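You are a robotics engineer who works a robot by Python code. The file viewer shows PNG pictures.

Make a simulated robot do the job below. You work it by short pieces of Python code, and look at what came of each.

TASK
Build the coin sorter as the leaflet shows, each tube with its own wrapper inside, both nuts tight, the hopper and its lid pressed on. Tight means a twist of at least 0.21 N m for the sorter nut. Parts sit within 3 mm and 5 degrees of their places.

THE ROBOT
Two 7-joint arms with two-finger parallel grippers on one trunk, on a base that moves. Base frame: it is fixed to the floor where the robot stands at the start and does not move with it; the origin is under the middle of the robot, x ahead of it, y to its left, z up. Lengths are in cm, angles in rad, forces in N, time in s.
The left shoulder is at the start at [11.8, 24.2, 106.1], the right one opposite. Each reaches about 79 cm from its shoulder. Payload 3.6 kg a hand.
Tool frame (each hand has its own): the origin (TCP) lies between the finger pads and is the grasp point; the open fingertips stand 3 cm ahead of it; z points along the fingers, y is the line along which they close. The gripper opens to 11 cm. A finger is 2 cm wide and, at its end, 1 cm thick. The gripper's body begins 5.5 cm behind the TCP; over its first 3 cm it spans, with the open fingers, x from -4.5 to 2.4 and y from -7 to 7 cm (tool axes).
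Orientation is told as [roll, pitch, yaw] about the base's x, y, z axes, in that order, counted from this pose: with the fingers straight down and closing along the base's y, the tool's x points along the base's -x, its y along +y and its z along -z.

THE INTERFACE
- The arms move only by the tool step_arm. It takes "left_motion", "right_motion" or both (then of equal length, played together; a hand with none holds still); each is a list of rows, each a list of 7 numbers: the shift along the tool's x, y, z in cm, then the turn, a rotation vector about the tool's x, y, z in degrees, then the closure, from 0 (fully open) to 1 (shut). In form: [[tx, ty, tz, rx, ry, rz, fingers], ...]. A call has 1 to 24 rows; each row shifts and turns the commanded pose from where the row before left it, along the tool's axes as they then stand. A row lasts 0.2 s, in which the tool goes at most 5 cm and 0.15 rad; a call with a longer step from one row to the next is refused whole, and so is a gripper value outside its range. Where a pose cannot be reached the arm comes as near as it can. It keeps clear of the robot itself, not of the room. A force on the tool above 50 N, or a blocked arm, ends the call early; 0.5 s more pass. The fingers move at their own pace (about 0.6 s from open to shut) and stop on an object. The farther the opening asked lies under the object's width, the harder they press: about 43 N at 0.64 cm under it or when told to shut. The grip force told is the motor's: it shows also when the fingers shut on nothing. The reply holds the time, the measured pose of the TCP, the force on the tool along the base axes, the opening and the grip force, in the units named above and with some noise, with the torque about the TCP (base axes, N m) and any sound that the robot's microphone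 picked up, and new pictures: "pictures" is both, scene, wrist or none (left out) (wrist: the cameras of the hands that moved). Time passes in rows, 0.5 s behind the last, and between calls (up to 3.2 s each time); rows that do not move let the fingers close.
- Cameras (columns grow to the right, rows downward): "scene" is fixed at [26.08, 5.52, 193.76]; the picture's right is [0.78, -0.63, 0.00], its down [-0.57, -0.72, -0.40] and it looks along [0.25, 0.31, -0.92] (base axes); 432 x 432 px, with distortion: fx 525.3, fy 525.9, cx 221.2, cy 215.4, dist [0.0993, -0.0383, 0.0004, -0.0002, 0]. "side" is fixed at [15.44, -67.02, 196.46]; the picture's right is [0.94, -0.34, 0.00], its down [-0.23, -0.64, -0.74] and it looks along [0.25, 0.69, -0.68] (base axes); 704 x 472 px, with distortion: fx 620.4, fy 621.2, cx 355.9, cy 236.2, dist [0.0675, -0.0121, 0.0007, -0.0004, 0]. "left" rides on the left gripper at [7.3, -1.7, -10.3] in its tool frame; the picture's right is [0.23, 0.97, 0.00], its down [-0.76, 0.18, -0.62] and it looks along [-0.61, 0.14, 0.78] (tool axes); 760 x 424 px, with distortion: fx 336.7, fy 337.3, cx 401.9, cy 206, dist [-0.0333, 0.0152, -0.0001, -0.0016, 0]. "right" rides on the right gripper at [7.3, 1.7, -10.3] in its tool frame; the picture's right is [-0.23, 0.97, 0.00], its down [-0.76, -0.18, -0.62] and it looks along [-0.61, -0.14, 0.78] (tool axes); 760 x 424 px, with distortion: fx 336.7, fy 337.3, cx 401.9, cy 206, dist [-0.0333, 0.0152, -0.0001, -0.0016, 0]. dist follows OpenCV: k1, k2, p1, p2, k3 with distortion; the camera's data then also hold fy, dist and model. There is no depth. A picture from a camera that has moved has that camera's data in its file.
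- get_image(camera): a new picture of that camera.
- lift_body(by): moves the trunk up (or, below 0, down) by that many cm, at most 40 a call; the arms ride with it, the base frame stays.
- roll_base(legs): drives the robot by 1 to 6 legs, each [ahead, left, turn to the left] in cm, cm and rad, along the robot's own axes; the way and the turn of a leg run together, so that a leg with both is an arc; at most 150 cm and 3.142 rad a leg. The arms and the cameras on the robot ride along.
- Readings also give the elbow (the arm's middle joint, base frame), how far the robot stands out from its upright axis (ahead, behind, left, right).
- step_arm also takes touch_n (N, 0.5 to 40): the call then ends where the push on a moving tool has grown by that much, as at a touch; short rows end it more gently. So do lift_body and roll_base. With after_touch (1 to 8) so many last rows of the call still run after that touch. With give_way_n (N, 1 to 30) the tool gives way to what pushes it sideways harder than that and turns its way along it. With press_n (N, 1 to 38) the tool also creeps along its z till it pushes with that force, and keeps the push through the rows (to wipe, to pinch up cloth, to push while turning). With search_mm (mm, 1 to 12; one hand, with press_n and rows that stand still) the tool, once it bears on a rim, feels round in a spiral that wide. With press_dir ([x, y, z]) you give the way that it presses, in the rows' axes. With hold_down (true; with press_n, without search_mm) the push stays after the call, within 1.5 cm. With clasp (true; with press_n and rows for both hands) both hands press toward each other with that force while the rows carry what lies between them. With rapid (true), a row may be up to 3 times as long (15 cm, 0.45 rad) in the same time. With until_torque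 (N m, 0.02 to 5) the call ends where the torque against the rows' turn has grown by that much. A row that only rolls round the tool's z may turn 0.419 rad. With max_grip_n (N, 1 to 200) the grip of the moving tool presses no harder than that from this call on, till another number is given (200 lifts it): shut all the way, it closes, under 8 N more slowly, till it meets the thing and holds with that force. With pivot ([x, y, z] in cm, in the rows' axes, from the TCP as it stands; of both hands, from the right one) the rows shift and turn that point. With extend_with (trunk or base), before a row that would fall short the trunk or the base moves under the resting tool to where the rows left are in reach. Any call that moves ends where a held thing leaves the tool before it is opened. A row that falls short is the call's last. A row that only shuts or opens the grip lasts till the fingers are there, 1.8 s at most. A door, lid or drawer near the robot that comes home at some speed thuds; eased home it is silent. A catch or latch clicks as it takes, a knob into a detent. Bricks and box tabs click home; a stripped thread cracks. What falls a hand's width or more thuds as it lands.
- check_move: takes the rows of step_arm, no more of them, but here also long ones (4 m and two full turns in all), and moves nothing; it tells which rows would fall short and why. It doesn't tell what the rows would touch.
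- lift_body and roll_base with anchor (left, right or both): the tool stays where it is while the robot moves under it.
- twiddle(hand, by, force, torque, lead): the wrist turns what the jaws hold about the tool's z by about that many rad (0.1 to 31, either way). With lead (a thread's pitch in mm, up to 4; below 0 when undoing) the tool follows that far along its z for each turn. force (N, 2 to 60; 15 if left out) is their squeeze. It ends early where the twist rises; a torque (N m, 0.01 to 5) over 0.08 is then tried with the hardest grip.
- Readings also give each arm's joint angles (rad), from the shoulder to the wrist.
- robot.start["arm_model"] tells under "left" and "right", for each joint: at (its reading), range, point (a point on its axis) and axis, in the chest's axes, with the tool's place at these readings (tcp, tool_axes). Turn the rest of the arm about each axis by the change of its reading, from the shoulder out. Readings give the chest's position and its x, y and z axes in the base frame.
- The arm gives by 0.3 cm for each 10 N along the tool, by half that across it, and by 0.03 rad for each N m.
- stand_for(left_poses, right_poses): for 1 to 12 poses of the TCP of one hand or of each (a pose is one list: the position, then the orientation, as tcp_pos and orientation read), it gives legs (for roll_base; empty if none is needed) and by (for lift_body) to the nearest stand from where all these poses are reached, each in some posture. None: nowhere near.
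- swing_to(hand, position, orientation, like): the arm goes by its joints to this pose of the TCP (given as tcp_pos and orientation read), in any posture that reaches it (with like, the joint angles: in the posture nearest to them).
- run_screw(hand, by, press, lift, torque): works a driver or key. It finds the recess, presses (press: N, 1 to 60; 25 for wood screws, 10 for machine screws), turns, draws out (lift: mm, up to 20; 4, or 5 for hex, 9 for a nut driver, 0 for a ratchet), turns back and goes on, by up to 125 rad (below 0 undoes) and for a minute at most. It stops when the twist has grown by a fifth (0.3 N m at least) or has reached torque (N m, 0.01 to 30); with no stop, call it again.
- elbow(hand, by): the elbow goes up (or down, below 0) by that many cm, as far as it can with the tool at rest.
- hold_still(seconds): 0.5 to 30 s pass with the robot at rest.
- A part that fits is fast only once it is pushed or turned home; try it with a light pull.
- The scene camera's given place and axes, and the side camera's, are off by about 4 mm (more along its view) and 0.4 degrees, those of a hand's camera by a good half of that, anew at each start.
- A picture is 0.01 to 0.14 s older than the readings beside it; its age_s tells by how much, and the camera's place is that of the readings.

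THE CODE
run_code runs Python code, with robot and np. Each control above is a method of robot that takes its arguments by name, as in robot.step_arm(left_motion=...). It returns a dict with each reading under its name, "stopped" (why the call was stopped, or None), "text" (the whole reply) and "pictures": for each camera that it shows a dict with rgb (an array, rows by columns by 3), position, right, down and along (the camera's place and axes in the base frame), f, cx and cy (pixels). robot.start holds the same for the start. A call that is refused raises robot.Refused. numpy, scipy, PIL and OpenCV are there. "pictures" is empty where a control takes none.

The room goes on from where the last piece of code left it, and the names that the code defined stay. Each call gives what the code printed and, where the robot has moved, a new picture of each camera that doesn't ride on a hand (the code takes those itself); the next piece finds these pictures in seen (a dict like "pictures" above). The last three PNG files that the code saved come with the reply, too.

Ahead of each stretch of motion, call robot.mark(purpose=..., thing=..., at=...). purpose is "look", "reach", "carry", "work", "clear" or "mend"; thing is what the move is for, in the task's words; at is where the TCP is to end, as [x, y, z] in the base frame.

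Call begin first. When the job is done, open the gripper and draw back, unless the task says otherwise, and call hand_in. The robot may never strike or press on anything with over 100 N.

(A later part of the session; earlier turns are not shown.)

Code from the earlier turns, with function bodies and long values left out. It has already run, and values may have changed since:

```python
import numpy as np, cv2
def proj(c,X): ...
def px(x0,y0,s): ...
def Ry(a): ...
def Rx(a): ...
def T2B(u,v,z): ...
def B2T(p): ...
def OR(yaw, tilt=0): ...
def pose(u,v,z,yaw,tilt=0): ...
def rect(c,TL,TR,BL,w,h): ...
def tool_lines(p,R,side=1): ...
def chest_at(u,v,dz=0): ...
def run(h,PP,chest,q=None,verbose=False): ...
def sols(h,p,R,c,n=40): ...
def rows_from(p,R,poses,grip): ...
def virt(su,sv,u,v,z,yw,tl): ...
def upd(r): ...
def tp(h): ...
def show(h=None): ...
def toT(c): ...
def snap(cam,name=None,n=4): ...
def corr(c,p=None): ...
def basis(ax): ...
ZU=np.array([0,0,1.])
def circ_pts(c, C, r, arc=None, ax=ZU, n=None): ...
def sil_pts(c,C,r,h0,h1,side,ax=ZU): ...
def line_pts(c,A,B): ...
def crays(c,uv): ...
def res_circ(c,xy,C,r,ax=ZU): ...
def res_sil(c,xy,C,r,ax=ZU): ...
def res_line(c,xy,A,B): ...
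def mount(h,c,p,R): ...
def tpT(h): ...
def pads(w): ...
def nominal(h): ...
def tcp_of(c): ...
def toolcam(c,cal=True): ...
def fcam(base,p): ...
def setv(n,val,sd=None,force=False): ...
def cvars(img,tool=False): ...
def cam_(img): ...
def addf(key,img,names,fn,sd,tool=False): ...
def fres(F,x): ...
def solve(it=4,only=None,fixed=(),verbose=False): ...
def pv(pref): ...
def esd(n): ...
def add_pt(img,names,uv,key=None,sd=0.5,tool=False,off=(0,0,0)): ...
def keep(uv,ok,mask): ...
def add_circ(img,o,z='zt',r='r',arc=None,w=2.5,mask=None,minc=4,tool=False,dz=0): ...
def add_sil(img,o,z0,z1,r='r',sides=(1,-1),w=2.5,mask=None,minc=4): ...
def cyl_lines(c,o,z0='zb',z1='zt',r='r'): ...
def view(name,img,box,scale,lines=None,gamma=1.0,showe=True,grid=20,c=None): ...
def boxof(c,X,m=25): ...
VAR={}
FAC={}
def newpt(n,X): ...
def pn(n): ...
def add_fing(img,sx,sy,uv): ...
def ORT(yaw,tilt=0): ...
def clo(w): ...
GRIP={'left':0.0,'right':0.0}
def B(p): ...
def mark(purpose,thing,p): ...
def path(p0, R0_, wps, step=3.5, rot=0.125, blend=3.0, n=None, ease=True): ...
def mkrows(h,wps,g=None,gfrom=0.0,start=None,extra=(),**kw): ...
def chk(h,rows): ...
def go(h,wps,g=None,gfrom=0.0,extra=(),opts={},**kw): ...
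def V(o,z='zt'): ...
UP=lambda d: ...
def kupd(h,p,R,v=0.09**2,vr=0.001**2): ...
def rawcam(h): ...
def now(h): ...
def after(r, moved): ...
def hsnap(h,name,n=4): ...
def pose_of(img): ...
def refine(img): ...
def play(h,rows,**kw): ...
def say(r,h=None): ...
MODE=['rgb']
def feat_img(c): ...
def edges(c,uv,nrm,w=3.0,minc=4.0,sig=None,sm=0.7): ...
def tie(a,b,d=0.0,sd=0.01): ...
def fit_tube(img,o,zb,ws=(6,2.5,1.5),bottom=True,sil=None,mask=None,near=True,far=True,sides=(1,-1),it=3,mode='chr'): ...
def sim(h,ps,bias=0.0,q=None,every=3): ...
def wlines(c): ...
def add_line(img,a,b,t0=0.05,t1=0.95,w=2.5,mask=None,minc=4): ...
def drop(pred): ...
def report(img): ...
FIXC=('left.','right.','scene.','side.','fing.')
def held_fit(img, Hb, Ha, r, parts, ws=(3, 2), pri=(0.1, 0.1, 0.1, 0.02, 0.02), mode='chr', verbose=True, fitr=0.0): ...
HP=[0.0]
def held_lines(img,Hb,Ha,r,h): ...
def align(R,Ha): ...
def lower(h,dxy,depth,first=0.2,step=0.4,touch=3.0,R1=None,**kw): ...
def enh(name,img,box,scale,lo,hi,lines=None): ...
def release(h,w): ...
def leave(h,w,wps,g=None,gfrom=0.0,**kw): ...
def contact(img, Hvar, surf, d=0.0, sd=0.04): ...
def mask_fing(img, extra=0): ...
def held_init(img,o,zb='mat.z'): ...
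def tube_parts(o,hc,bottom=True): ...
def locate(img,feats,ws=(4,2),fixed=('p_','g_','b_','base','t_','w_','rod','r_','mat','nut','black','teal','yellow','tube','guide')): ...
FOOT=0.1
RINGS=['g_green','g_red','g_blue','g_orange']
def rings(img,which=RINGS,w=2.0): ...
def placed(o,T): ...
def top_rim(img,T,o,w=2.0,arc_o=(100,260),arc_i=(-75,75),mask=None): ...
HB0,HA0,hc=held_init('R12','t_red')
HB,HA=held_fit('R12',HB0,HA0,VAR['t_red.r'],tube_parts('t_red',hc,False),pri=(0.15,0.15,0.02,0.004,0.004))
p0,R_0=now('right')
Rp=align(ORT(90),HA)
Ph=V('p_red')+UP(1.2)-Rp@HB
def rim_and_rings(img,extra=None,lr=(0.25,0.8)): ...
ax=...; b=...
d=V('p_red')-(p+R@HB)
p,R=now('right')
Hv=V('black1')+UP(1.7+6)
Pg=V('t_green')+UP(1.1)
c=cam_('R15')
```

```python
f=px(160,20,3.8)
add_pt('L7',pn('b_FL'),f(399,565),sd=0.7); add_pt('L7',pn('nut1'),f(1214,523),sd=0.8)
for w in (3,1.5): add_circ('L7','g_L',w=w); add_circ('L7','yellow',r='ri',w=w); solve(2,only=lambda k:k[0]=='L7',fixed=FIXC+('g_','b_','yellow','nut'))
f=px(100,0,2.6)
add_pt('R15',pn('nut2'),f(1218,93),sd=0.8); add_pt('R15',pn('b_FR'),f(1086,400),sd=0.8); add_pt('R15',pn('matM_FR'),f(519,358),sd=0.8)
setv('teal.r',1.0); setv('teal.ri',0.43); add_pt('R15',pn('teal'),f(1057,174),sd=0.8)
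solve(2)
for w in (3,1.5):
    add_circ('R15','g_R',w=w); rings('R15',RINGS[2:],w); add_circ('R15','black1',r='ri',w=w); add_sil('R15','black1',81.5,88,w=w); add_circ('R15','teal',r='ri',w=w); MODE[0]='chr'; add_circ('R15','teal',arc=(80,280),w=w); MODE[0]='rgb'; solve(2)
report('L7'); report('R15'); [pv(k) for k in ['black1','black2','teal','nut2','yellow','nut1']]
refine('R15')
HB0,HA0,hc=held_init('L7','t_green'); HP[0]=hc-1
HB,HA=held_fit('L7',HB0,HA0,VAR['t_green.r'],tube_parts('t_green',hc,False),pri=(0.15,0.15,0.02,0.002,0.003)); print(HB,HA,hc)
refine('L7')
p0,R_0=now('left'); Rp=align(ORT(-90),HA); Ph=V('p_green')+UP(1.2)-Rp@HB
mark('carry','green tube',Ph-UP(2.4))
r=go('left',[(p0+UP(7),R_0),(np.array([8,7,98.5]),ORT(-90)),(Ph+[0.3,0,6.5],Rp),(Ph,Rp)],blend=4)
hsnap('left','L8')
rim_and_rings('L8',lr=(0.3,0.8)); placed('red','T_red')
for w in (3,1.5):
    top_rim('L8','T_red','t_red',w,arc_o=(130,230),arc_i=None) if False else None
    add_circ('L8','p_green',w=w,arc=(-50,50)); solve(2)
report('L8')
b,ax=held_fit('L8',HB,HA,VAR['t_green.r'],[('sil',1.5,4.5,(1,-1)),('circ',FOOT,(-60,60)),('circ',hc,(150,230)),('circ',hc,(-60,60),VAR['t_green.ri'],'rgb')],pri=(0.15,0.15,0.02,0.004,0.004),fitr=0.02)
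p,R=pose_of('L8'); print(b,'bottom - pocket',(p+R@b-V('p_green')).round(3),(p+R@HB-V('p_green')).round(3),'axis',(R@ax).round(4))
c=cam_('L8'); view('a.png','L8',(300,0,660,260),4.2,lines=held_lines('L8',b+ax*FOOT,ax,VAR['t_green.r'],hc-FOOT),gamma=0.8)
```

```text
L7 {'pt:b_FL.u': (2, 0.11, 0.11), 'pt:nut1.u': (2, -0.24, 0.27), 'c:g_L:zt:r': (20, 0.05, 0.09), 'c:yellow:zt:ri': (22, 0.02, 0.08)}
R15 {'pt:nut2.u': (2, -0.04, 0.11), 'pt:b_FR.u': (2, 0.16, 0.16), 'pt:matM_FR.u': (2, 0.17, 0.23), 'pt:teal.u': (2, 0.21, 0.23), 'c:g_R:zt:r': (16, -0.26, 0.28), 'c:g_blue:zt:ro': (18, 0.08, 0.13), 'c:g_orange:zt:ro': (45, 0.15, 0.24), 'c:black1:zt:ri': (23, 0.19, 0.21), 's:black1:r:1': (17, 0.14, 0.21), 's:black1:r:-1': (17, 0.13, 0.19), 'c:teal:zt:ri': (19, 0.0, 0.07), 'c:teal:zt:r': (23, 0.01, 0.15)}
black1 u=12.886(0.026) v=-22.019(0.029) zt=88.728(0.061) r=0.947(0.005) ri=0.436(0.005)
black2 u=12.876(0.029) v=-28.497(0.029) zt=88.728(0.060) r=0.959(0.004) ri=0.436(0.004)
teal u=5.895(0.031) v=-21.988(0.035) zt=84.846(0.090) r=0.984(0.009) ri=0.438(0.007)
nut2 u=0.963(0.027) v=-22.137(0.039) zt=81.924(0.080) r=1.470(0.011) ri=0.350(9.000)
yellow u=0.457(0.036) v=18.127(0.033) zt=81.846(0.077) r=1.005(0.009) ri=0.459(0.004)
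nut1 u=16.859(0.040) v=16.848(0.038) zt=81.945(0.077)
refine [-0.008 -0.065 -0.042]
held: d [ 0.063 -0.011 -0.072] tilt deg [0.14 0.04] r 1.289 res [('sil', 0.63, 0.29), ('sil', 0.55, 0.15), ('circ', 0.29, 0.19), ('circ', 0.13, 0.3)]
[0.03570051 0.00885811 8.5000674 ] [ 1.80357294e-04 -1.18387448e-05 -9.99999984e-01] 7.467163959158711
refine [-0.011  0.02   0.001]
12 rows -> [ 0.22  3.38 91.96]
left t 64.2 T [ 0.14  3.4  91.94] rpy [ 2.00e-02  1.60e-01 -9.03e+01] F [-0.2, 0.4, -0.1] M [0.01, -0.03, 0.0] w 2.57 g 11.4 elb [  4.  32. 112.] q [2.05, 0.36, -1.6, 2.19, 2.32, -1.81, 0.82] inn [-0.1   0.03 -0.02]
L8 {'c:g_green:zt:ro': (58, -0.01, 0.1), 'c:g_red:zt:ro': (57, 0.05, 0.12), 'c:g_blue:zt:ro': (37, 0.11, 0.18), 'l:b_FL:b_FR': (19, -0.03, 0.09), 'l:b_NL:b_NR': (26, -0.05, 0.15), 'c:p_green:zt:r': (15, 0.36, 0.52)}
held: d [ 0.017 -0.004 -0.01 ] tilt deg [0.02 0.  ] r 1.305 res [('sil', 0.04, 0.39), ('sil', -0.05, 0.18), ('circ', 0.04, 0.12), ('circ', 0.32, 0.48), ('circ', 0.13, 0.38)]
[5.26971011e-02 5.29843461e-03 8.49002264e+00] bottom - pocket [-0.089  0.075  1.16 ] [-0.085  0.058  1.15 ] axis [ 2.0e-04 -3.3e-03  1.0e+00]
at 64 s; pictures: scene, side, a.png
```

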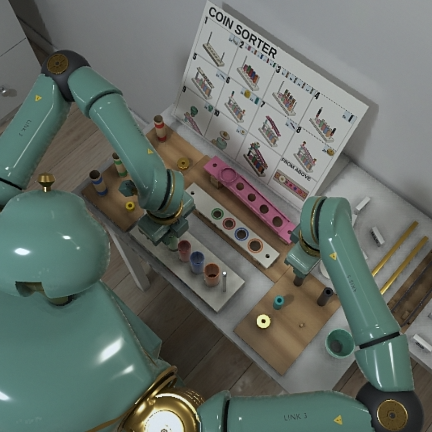

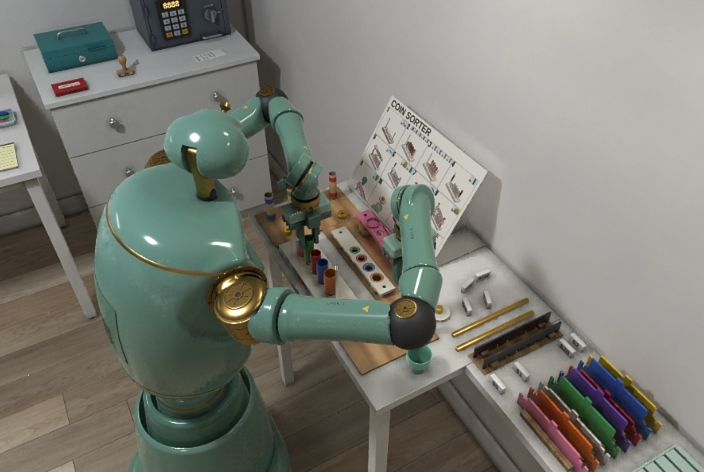

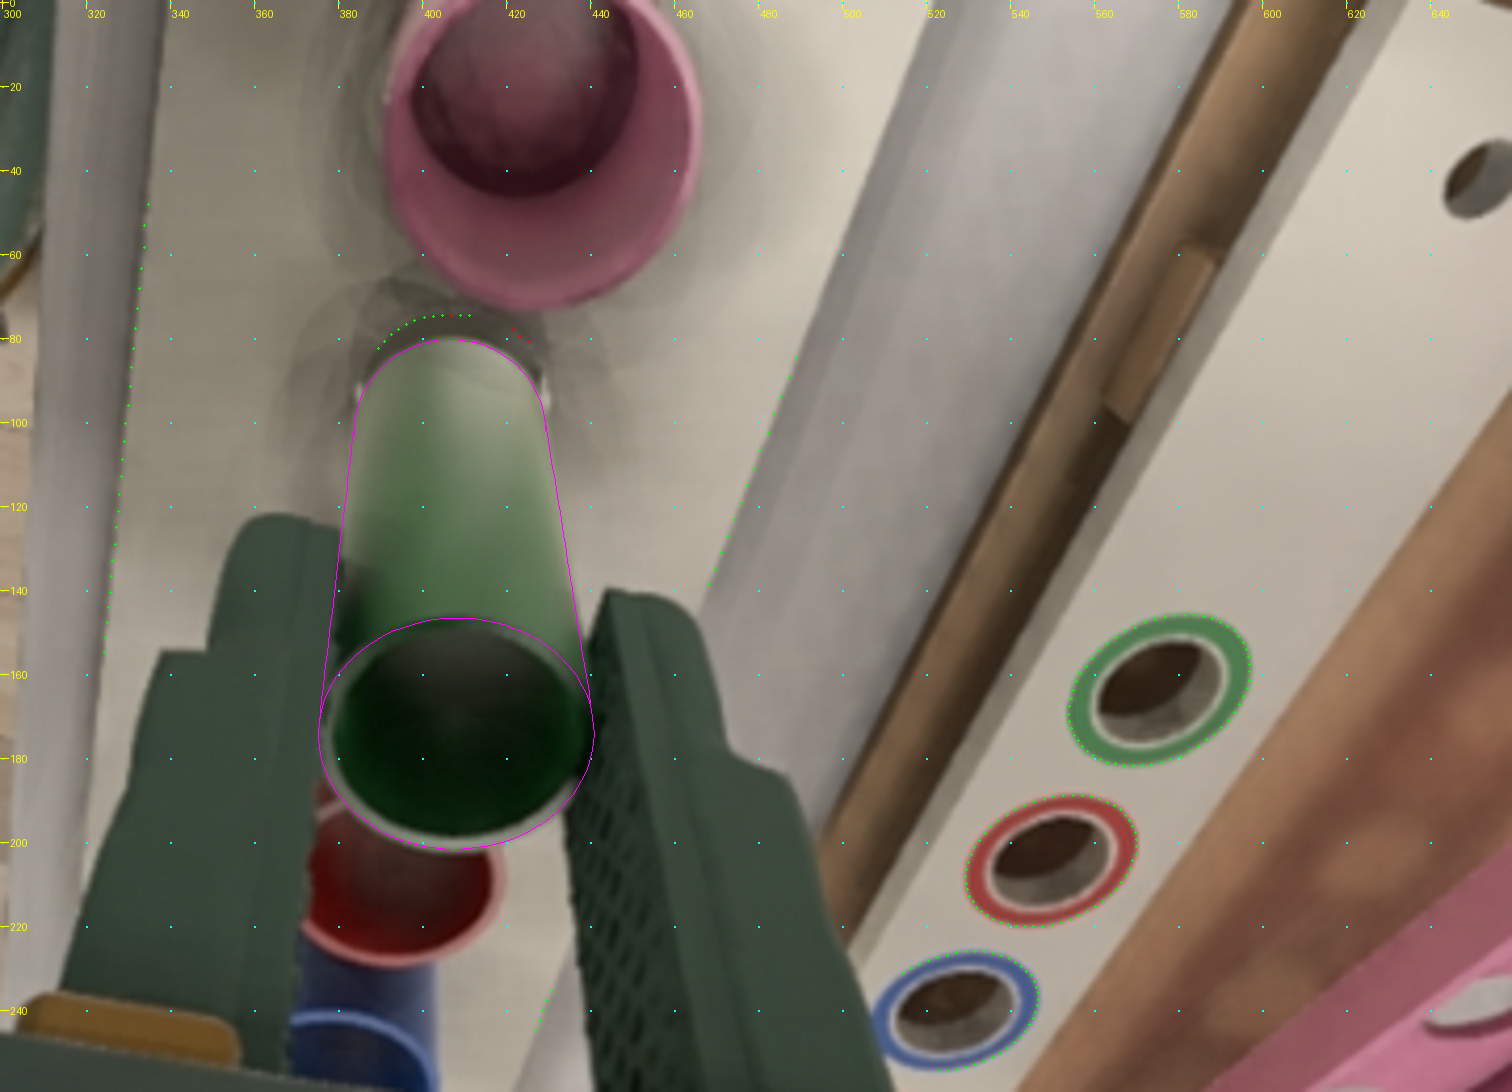

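```python
refine('L8'); HB=np.array([0.02,0.007,8.55]); p,R=now('left'); d=V('p_green')-(p+R@HB); print(d)
r=lower('left',d[:2],-d[2]+1.2+0.35,first=0.4,step=0.4)
hsnap('left','L9'); rim_and_rings('L9',lr=(0.3,0.8))
p,R=pose_of('L9'); print('bottom',p+R@HB-V('p_green')); report('L9')
c=cam_('L9'); view('a.png','L9',(280,0,700,260),3.6,lines=held_lines('L9',HB,HA,VAR['t_green.r'],hc))
```

```text
refine [-0.004  0.013 -0.04 ]
[ 0.08724301 -0.04240764 -1.0996616 ]
   + stopped in row 7 (left hand) the force on the tool changed by as much as was asked; the commanded pose now lies on the row's line, as far along as the tool got
   STOPPED stopped in row 7 (left hand): the force on the tool changed by as much as was asked; the commanded pose now lies on the row's line, as far along as the tool got
left t 66.3 T [ 0.26  3.31 89.67] rpy [  0.14  -0.15 -90.28] F [-1.8, -0.5, 1.9] M [0.02, 0.07, -0.03] w 2.57 g 12.7 elb [  5.  32. 111.] q [2.0, 0.36, -1.63, 2.2, 2.24, -1.79, 0.82] inn [-0.1   0.03 -0.02]
went [ 0.12 -0.11 -2.23]
bottom [ 0.02828661 -0.06436694 -1.12532189]
L9 {'c:g_green:zt:ro': (62, -0.01, 0.12), 'c:g_red:zt:ro': (61, 0.04, 0.12), 'c:g_blue:zt:ro': (32, 0.06, 0.14), 'l:b_FL:b_FR': (15, 0.03, 0.11), 'l:b_NL:b_NR': (29, -0.06, 0.17)}
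at 66 s; pictures: scene, side, a.png
```

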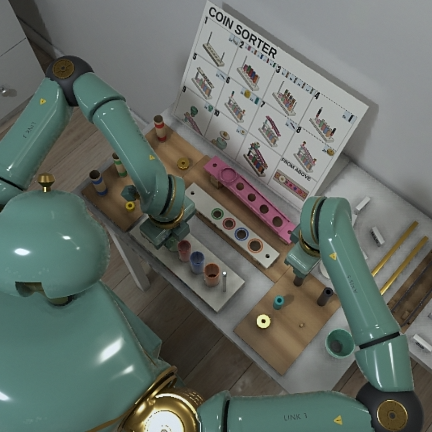

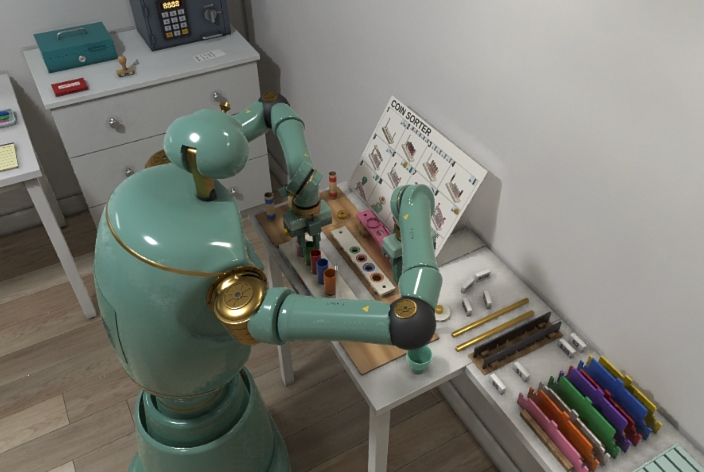

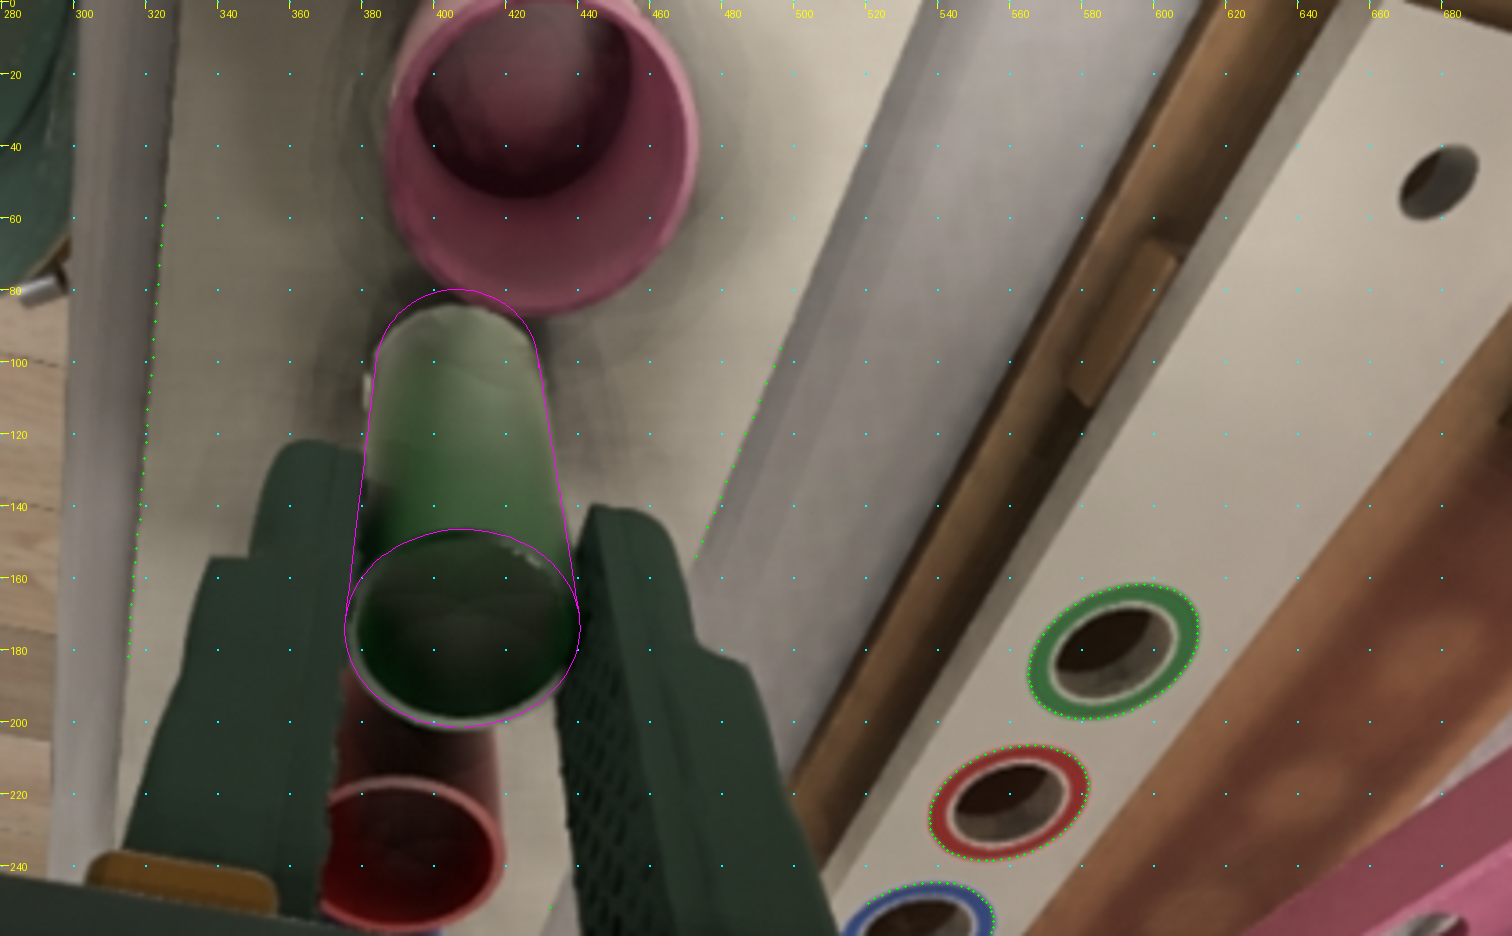

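```python
contact('L7','H.green','mat.z'); contact('L9','H.green','base.floor',-0.02); solve(2)
refine('L9'); p,R=now('left'); Hv=V('w_orange')+UP(1.9+4)
mark('clear','green tube',Hv)
r=leave('left',4.2,[(p+UP(6),R),(np.array([8.5,8,97.]),ORT(-90)),(Hv+[-0.5,-2,1],ORT(-90)),(Hv,ORT(-90))],blend=4)
hsnap('left','L10')
c=cam_('L10'); view('a.png','L10',(160,0,640,260),3.2,lines=sum([cyl_lines(c,o,'mat.z') for o in['w_orange','w_red','w_green','w_blue']],[]))
```

```text
refine [-0.024  0.044  0.008]
12 rows -> [12.1  25.99 95.13]
left t 69.6 T [12.16 25.95 95.22] rpy [-6.000e-02  8.000e-02 -8.996e+01] F [0.9, 0.0, 0.3] M [0.0, 0.0, 0.01] w 4.18 g 0.0 elb [ -6.  48. 110.] q [2.0, 0.99, -1.52, 1.97, 2.45, -2.11, 0.14] inn [ 0.07 -0.04  0.12]
at 70 s; pictures: scene, side, a.png
```

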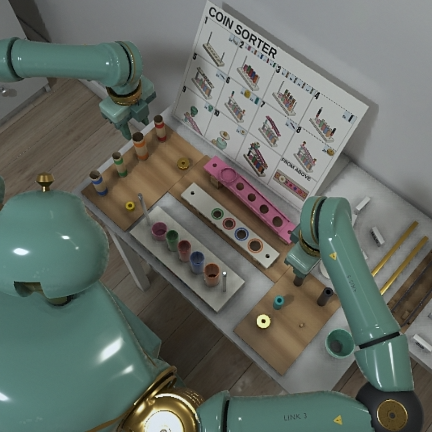

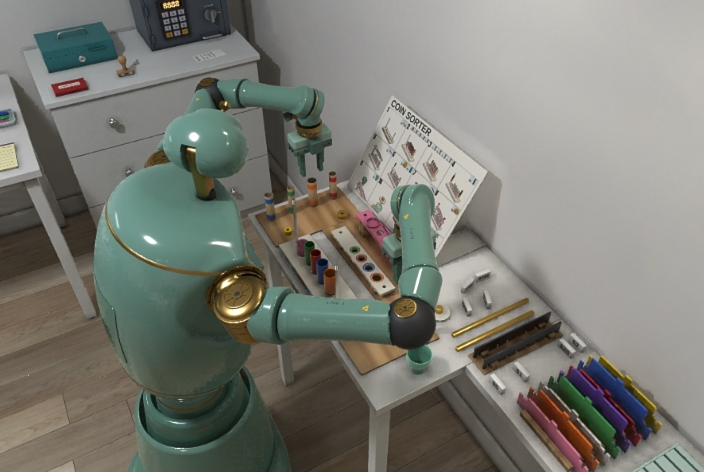

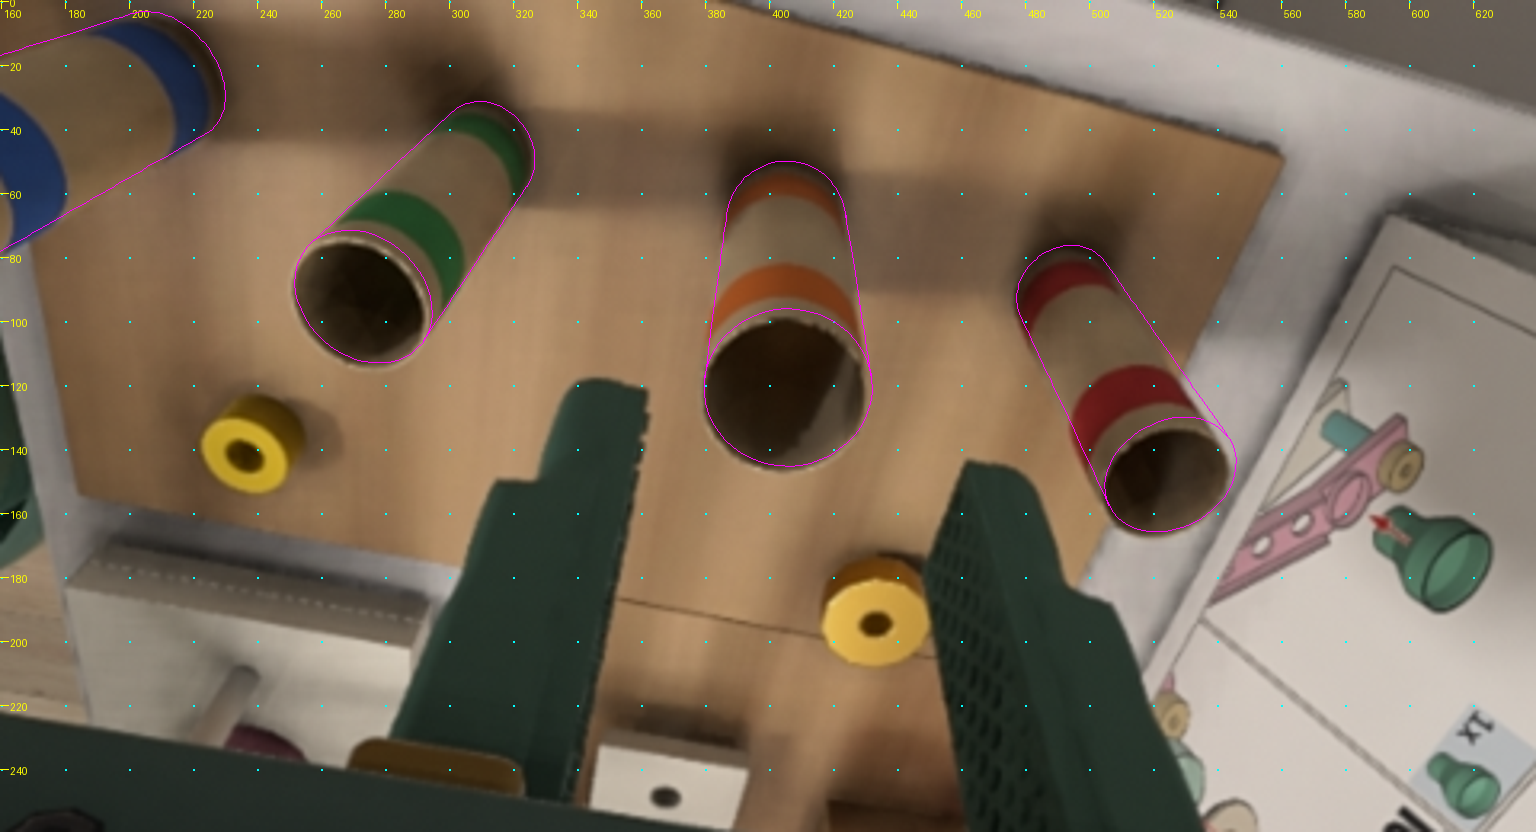

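```python
f=px(160,0,3.2)
add_pt('L10',pn('nut1'),f(876,624),sd=0.8)
for w in (3,1.5): add_circ('L10','g_L',w=w); add_circ('L10','yellow',r='ri',w=w); solve(2,only=lambda k:k[0]=='L10',fixed=FIXC+('g_','b_','yellow','nut'))
WR=['w_orange','w_blue','w_red','w_green']
drop(lambda k:k[1].startswith(('s:w_','c:w_')))
for o in WR: VAR[o+'.ri']=VAR[o+'.r']-0.06
for w in (3,1.5):
    for im,os_ in [('L10',['w_orange','w_red','w_green']),('L2',['w_orange','w_red']),('L1',['w_blue','w_green']),('L0',['w_blue'])]:
        for o in os_: add_circ(im,o,r='ri',w=w,arc=(-85,85) if im!='L10' else None,mask=mask_fing(im))
    solve(2)
c=cam_('L10'); o='w_orange'; d=c['position']-V(o); d[2]=0; d/=np.linalg.norm(d)
zs=np.arange(80.4,89.2,0.05); uv=proj(c,V(o,0)+d*VAR[o+'.r']+np.outer(zs,ZU)).astype(np.float32)
col=cv2.remap(c['rgb'],uv[None,:,0],uv[None,:,1],cv2.INTER_CUBIC)[0]; s=(col[:,0]-col[:,2])/col.sum(1)
th=(s.max()+np.median(s[(zs>83.5)&(zs<85.5)]))/2; band=zs[1:][np.diff((s>th).astype(int))!=0]; print(band)
for i,z in enumerate(band[-4:]): setv(f'band.z{i}',z)
for w in (2,1.5):
    MODE[0]='chr'
    for im,os_ in [('L10',WR),('L2',['w_orange','w_red']),('L1',['w_blue','w_green']),('L0',['w_blue'])]:
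        for o in os_:
            for i in (1,2,3): add_circ(im,o,z=f'band.z{i}',w=w,arc=(-70,70),mask=mask_fing(im),minc=8)
    MODE[0]='rgb'; solve(3)
report('L10'); [pv(k) for k in WR+['band','wrap','mat','Tube','base']]
view('a.png','L10',(160,0,560,180),3.8)
```

```text
[81.25 82.8  86.95 88.45]
L10 {'pt:nut1.u': (2, 0.14, 0.15), 'c:g_L:zt:r': (16, -0.12, 0.16), 'c:yellow:zt:ri': (16, -0.19, 0.22), 'c:w_orange:zt:ri': (76, 0.01, 0.27), 'c:w_red:zt:ri': (56, -0.03, 0.21), 'c:w_green:zt:ri': (55, 0.01, 0.15), 'c:w_orange:band.z1:r': (18, -0.03, 0.13), 'c:w_orange:band.z2:r': (27, 0.05, 0.15), 'c:w_orange:band.z3:r': (30, -0.01, 0.19), 'c:w_blue:band.z1:r': (18, -0.1, 0.19), 'c:w_blue:band.z2:r': (20, 0.11, 0.18), 'c:w_blue:band.z3:r': (22, -0.08, 0.18), 'c:w_red:band.z1:r': (16, 0.06, 0.15), 'c:w_red:band.z2:r': (20, -0.09, 0.15), 'c:w_red:band.z3:r': (22, 0.1, 0.42), 'c:w_green:band.z1:r': (16, 0.07, 0.16), 'c:w_green:band.z2:r': (21, -0.01, 0.2), 'c:w_green:band.z3:r': (20, 0.05, 0.18)}
w_orange u=12.076(0.026) v=25.961(0.028) zt=89.312(0.059) r=1.315(0.006) ri=1.277(0.005)
w_blue u=-1.114(0.025) v=25.949(0.027) zt=89.296(0.061) r=1.160(0.007) ri=1.112(0.012)
w_red u=18.671(0.030) v=25.961(0.030) zt=89.333(0.059) r=1.047(0.009) ri=1.028(0.006)
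w_green u=5.486(0.025) v=25.960(0.027) zt=89.335(0.058) r=0.996(0.007) ri=0.952(0.005)
band z0=81.250(9.000) z1=82.813(0.059) z2=86.861(0.058) z3=88.428(0.058)
wrap z=89.319(0.062)
mat z=80.560(0.062)
Tube z=88.601(0.060)
base z=82.275(0.056) floor=81.162(0.058)
at 70 s; pictures: a.png
```

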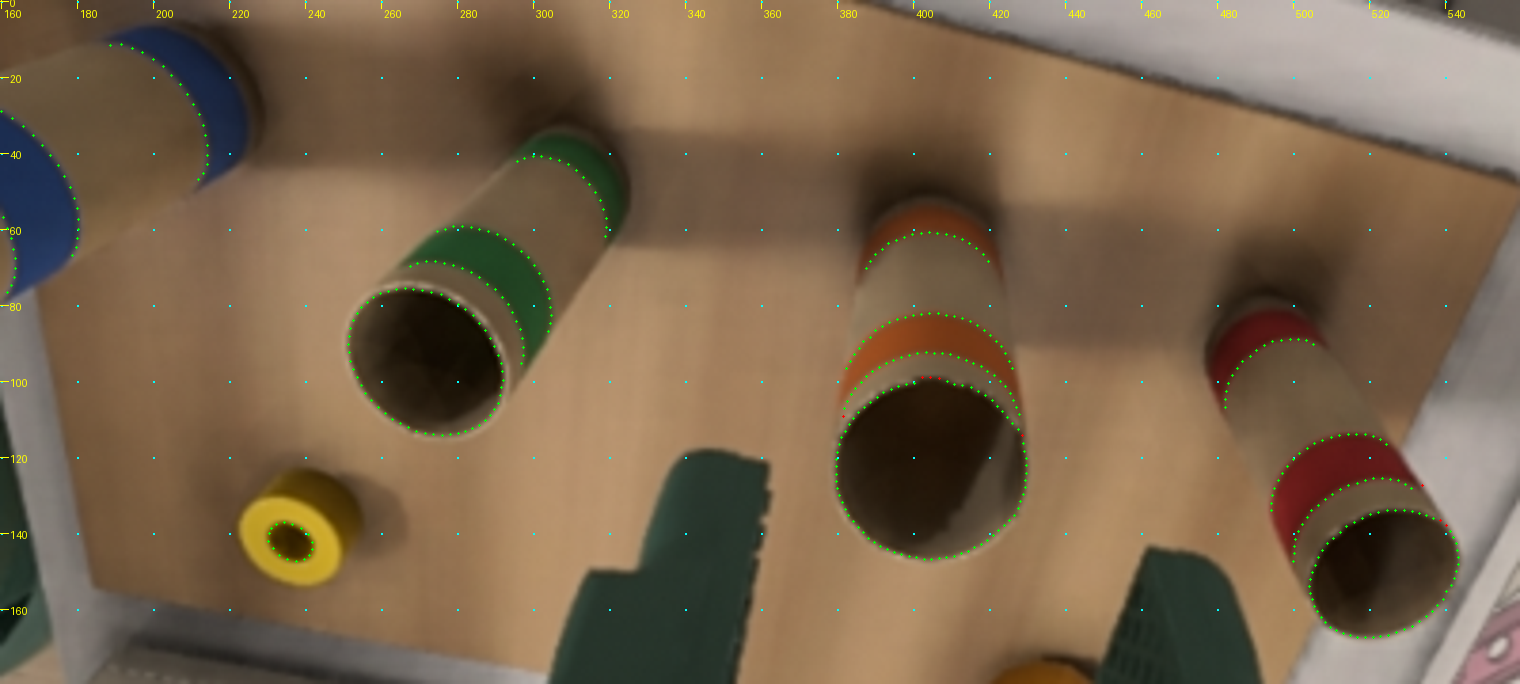

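```python
refine('L10')
def wrap_parts(o,bottom=False):
    m=VAR['mat.z']; P=[('circ',VAR[f'band.z{i}']-m,(-65,65)) for i in (1,2,3)]+[('circ',VAR[o+'.zt']-m,[(-60,60),(140,220)],VAR[o+'.ri'],'rgb')]
    return P
def grab_wrap(o,img,via=()):
    global HB,HA,hc
    Pg=V(o)+UP(1.9); mark('reach',o[2:]+' wrapper',Pg)
    r=go('left',list(via)+[(Pg,ORT(-90))],extra=[GRIP['left'],1.0],step=3.2 if via else 2.0,blend=4,opts=dict(max_grip_n=5))
    hsnap('left',img)
    for w in (3,1.5):
        mk=mask_fing(img); MODE[0]='chr'
        for o2 in WR:
            if o2!=o and o2 not in DONE and abs(VAR[o2+'.u']-VAR[o+'.u'])<14:
                for i in (1,2,3): add_circ(img,o2,z=f'band.z{i}',w=w,arc=(-70,70),mask=mk,minc=8)
        MODE[0]='rgb'; add_circ(img,'yellow',r='ri',w=w,mask=mk)
        if any(k[0]==img for k in FAC): solve(3,only=lambda k:k[0]==img,fixed=FIXC+('w_','band','yellow'))
    report(img)
    HB0,HA0,hc=held_init(img,o); HP[0]=hc-0.5
    HB,HA=held_fit(img,HB0,HA0,VAR[o+'.r'],wrap_parts(o),pri=(0.2,0.2,0.03,0.015,0.015),ws=(4,2,1.5)); print(HB,HA,hc)
    refine(img)
    view('a.png',img,(240,20,570,230),4.5,lines=held_lines(img,HB,HA,VAR[o+'.r'],hc))
DONE=[]
grab_wrap('w_orange','L11')
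```

```text
refine [0.015 0.084 0.   ]
6 rows -> [12.08 25.96 91.21]
   + left_mean force [-0.06, 0.3, 0.5]
   + right_mean force [-0.08, -0.02, 0.11]
left t 72.7 T [12.07 25.92 91.21] rpy [ -0.16  -0.13 -89.92] F [-0.4, 0.3, 1.3] M [-0.02, 0.0, 0.01] w 2.65 g 5.2 elb [ -6.  49. 108.] q [1.89, 1.01, -1.52, 2.0, 2.31, -2.02, 0.1] inn [-0.02 -0.09 -0.  ]
L11 {'c:w_blue:band.z1:r': (20, -0.1, 0.17), 'c:w_blue:band.z2:r': (25, 0.22, 0.27), 'c:w_blue:band.z3:r': (25, -0.21, 0.3), 'c:w_red:band.z1:r': (19, 0.09, 0.15), 'c:w_red:band.z2:r': (24, 0.11, 0.23), 'c:w_red:band.z3:r': (24, -0.06, 0.16), 'c:w_green:band.z1:r': (19, 0.13, 0.2), 'c:w_green:band.z2:r': (24, 0.13, 0.25), 'c:w_green:band.z3:r': (26, -0.04, 0.23), 'c:yellow:zt:ri': (18, -0.14, 0.19)}
held: d [ 0.04   0.008 -0.03 ] tilt deg [-0.19  0.04] r 1.315 res [('circ', 0.02, 0.17), ('circ', 0.03, 0.12), ('circ', -0.09, 0.31), ('circ', 0.19, 0.28)]
[ 0.11436105  0.02977636 10.59225169] [ 1.95285572e-04 -1.44093785e-03 -9.99998943e-01] 8.751962365925962
refine [ 0.01  -0.006 -0.028]
at 73 s; pictures: scene, side, a.png
```

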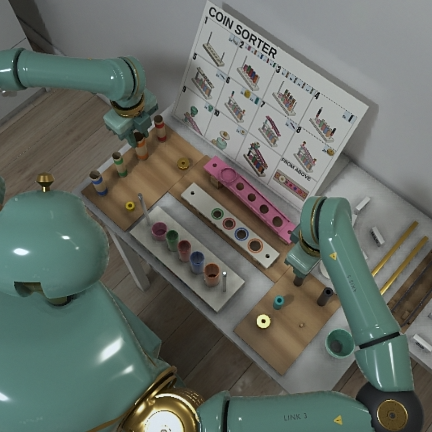

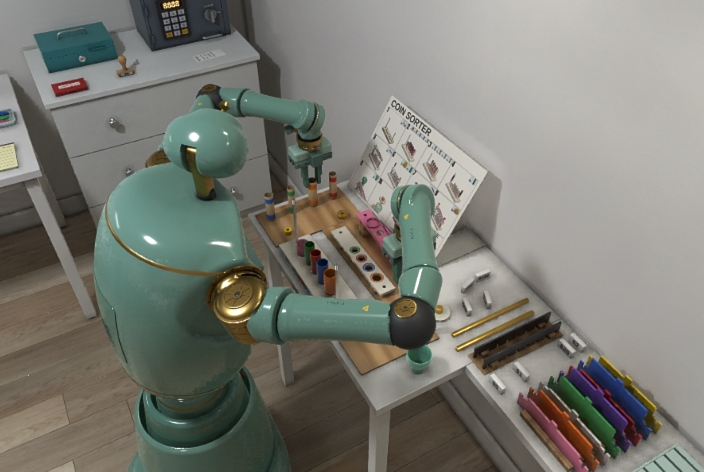

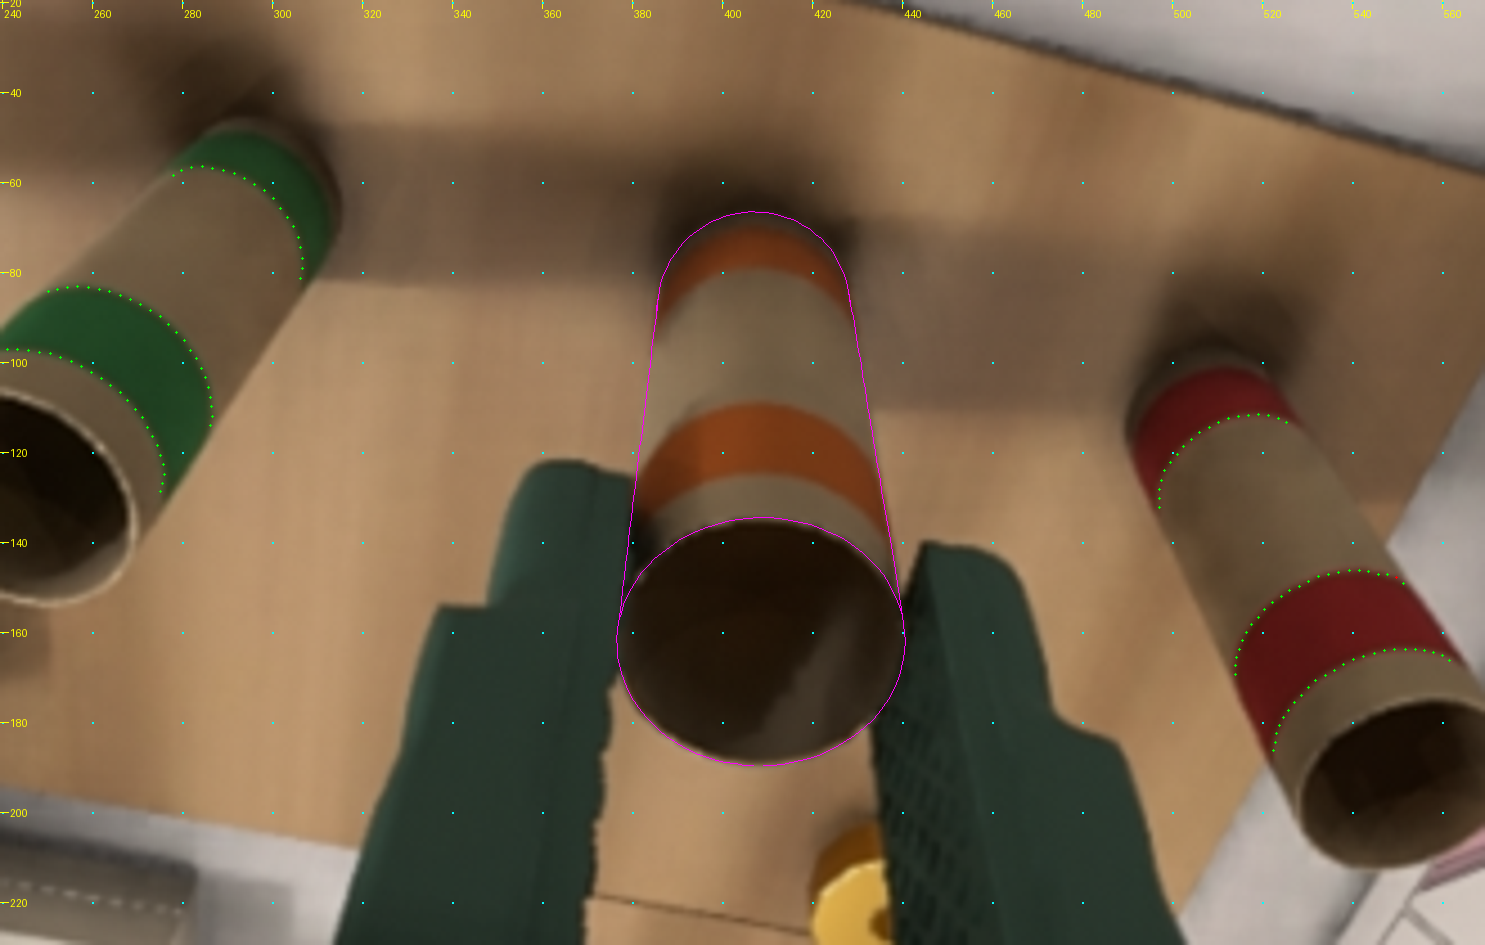

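```python
placed('green','T_green')
TUBES=['green','red','blue','orange']
def carry_wrap(o,img,via):
    global HB,HA
    col=o[2:]; T='T_'+col
    p0,R_0=now('left'); Rp=align(ORT(-90),HA); Ph=V(T)+UP(1.0)-Rp@HB
    mark('carry',col+' wrapper',Ph-UP(8.3))
    r=go('left',[(p0+UP(8),R_0)]+[(np.array(v,float),ORT(-90)) for v in via]+[(Ph+[0.4,0.4,1.6],Rp),(Ph,Rp)],blend=4)
    hsnap('left',img); rim_and_rings(img,lr=(0.15,0.9))
    return measure_wrap(o,img)
def measure_wrap(o,img,others=None):
    col=o[2:]; T='T_'+col
    i=TUBES.index(col)
    for w in (2.5,1.5):
        MODE[0]='rgb'; add_circ(img,T,r=f't_{col}.ri',arc=(-50,50),w=w)
        if i>0 and 'w_'+TUBES[i-1] not in DONE: top_rim(img,'T_'+TUBES[i-1],'t_'+TUBES[i-1],w,arc_o=(40,320),arc_i=(-60,60))
        solve(2)
    report(img)
    b,ax=held_fit(img,HB,HA,VAR[o+'.r'],wrap_parts(o),pri=(0.3,0.2,0.03,0.03,0.015),ws=(4,2,1.5))
    p,R=pose_of(img); print(b,'bottom - tube',(p+R@b-V(T)).round(3),'axis',(R@ax).round(4)); pv(T)
    c=cam_(img); view('a.png',img,(300,0,620,220),4.5,lines=held_lines(img,b,ax,VAR[o+'.r'],hc),gamma=0.8)
    return b,ax
b,ax=carry_wrap('w_orange','L12',[(8.5,6,102)])
```

```text
15 rows -> [  0.25  -8.22 100.19]
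left t 76.0 T [  0.28  -8.32 100.02] rpy [ -0.11   0.19 -89.93] F [0.0, 0.8, -0.2] M [0.0, -0.04, 0.01] w 2.65 g 5.5 elb [  3.  21. 119.] q [2.26, -0.01, -1.54, 1.76, 2.57, -1.84, 0.78] inn [ 0.04 -0.12 -0.22]
L12 {'c:g_red:zt:ro': (33, 0.01, 0.1), 'c:g_blue:zt:ro': (53, 0.02, 0.11), 'c:g_orange:zt:ro': (57, 0.04, 0.12), 'l:b_FL:b_FR': (34, -0.06, 0.2), 'l:b_NL:b_NR': (23, 0.03, 0.1), 'c:T_orange:zt:t_orange.ri': (20, -0.19, 0.49), 'c:T_blue:zt:t_blue.r': (43, 0.03, 0.22)}
held: d [ 0.018 -0.005 -0.026] tilt deg [-0.05 -0.09] r 1.319 res [('circ', 0.0, 0.24), ('circ', 0.01, 0.23), ('circ', -0.08, 0.59), ('circ', 0.28, 0.37)]
[ 0.13207664  0.02481182 10.5664414 ] bottom - tube [-0.063  0.012  0.764] axis [-9.0e-04 -2.3e-03  1.0e+00]
T_orange u=0.264(0.019) v=-8.132(0.020) zt=88.633(0.059)
at 76 s; pictures: scene, side, a.png
```

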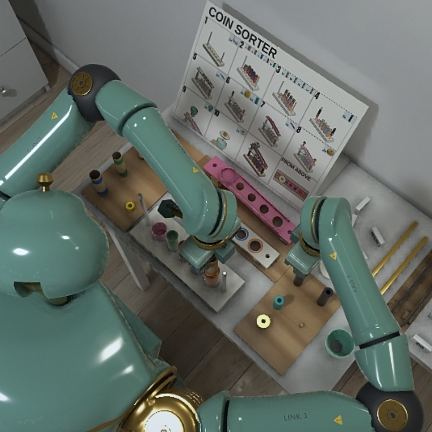

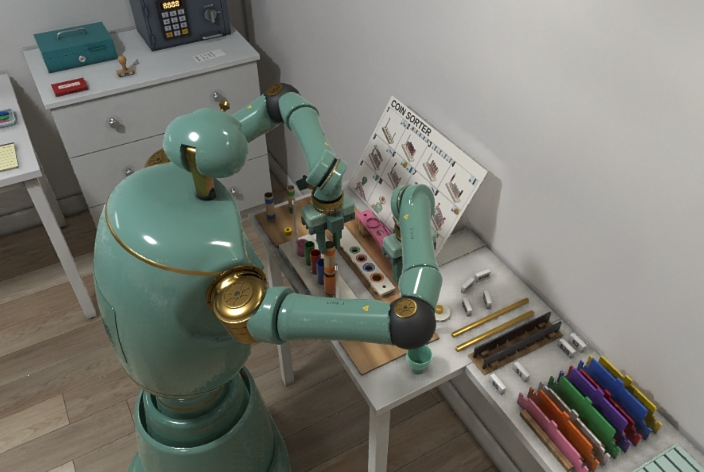

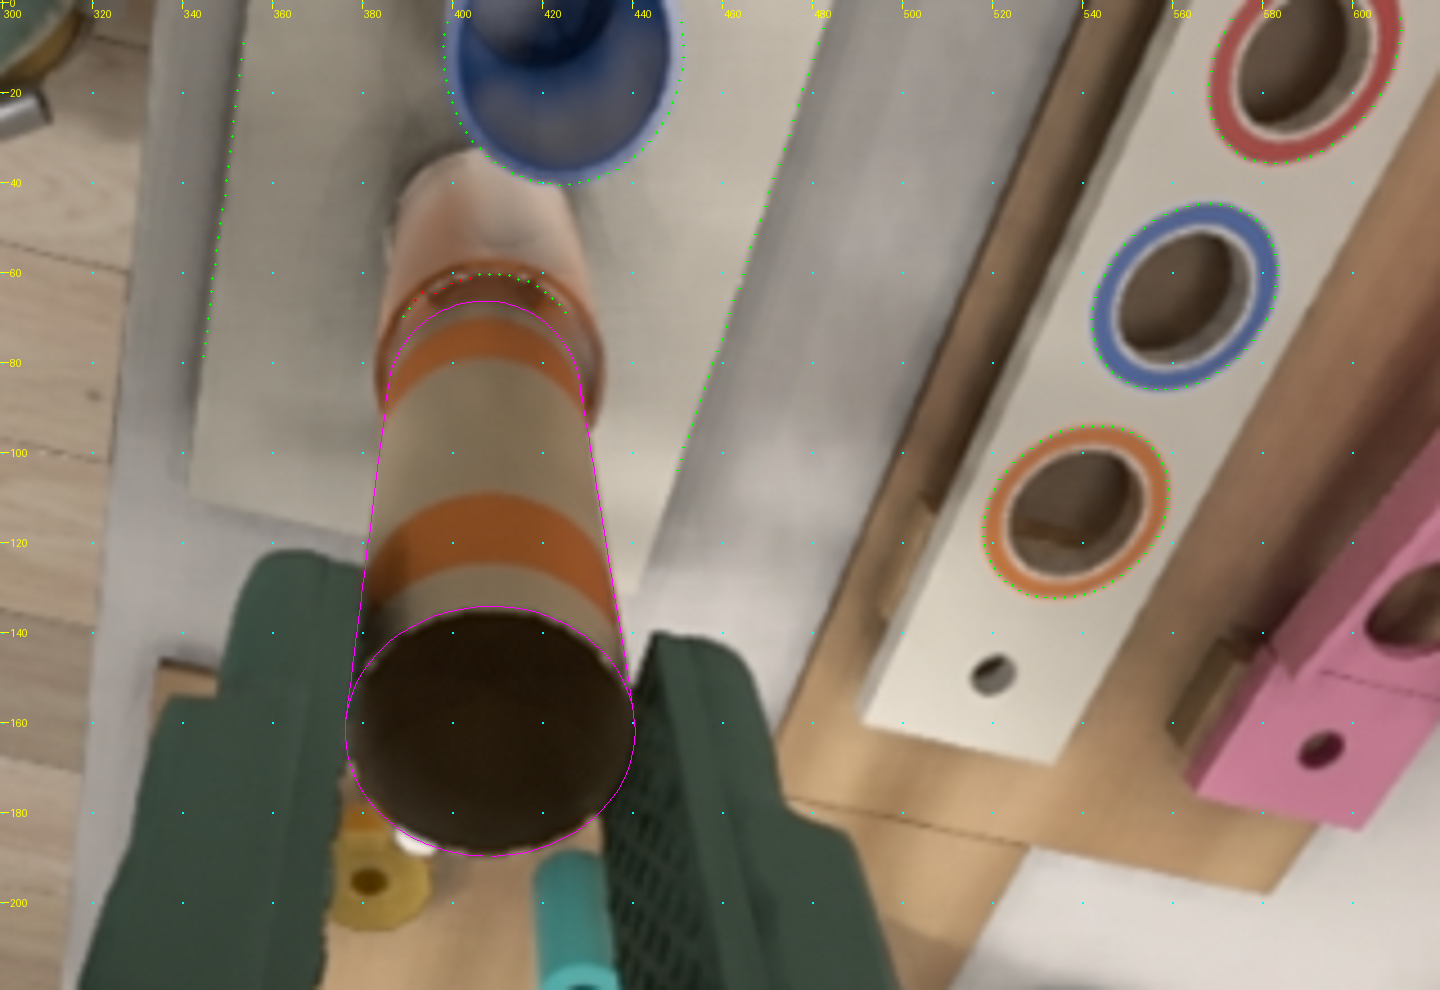

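```python
def sink_wrap(o,img,img2,b,ax):
    global HB,HA
    T='T_'+o[2:]; refine(img); HB,HA=(HB+b)/2,ax; p,R=now('left'); d=V(T)-(p+R@HB); assert np.linalg.norm(d[:2])<0.4
    r=lower('left',d[:2],(p+R@HB)[2]-VAR['base.floor']+0.2,first=0.4,step=0.5,touch=2.5)
    hsnap('left',img2); rim_and_rings(img2,lr=(0.15,0.9))
    b,ax=held_fit(img2,HB,HA,VAR[o+'.r'],wrap_parts(o)[2:],pri=(0.1,0.1,0.2,0.005,0.005),ws=(3,2))
    p,R=pose_of(img2); print('bottom',p+R@HB,'top',(p+R@(b+hc*ax)).round(2),'fingertips',p[2]-3)
    view('a.png',img2,(280,0,660,250),4,lines=held_lines(img2,HB,HA,VAR[o+'.r'],hc),gamma=0.8); refine(img2)
sink_wrap('w_orange','L12','L13',b,ax)
```

```text
refine [-0.082  0.029 -0.055]
   + stopped in row 18 (left hand) the force on the tool changed by as much as was asked; the commanded pose now lies on the row's line, as far along as the tool got
   STOPPED stopped in row 18 (left hand): the force on the tool changed by as much as was asked; the commanded pose now lies on the row's line, as far along as the tool got
left t 80.3 T [ 0.21 -8.19 92.05] rpy [-6.000e-02  2.700e-01 -8.988e+01] F [-0.2, 0.6, -0.2] M [0.01, 0.0, 0.05] w 2.65 g 5.1 elb [  5.  20. 115.] q [2.1, -0.02, -1.65, 1.84, 2.33, -1.72, 0.79] inn [ 0.04 -0.12 -0.22]
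went [ 0.01  0.09 -7.92]
held: d [-0.009 -0.016 -0.1  ] tilt deg [-0.24  0.08] r 1.319 res [('circ', -0.06, 0.52), ('circ', 0.11, 0.36)]
bottom [ 0.21295537 -8.08386115 81.45719184] top [ 0.2  -8.08 90.31] fingertips 89.03594938661232
refine [-0.011 -0.06  -0.011]
at 80 s; pictures: scene, side, a.png
```

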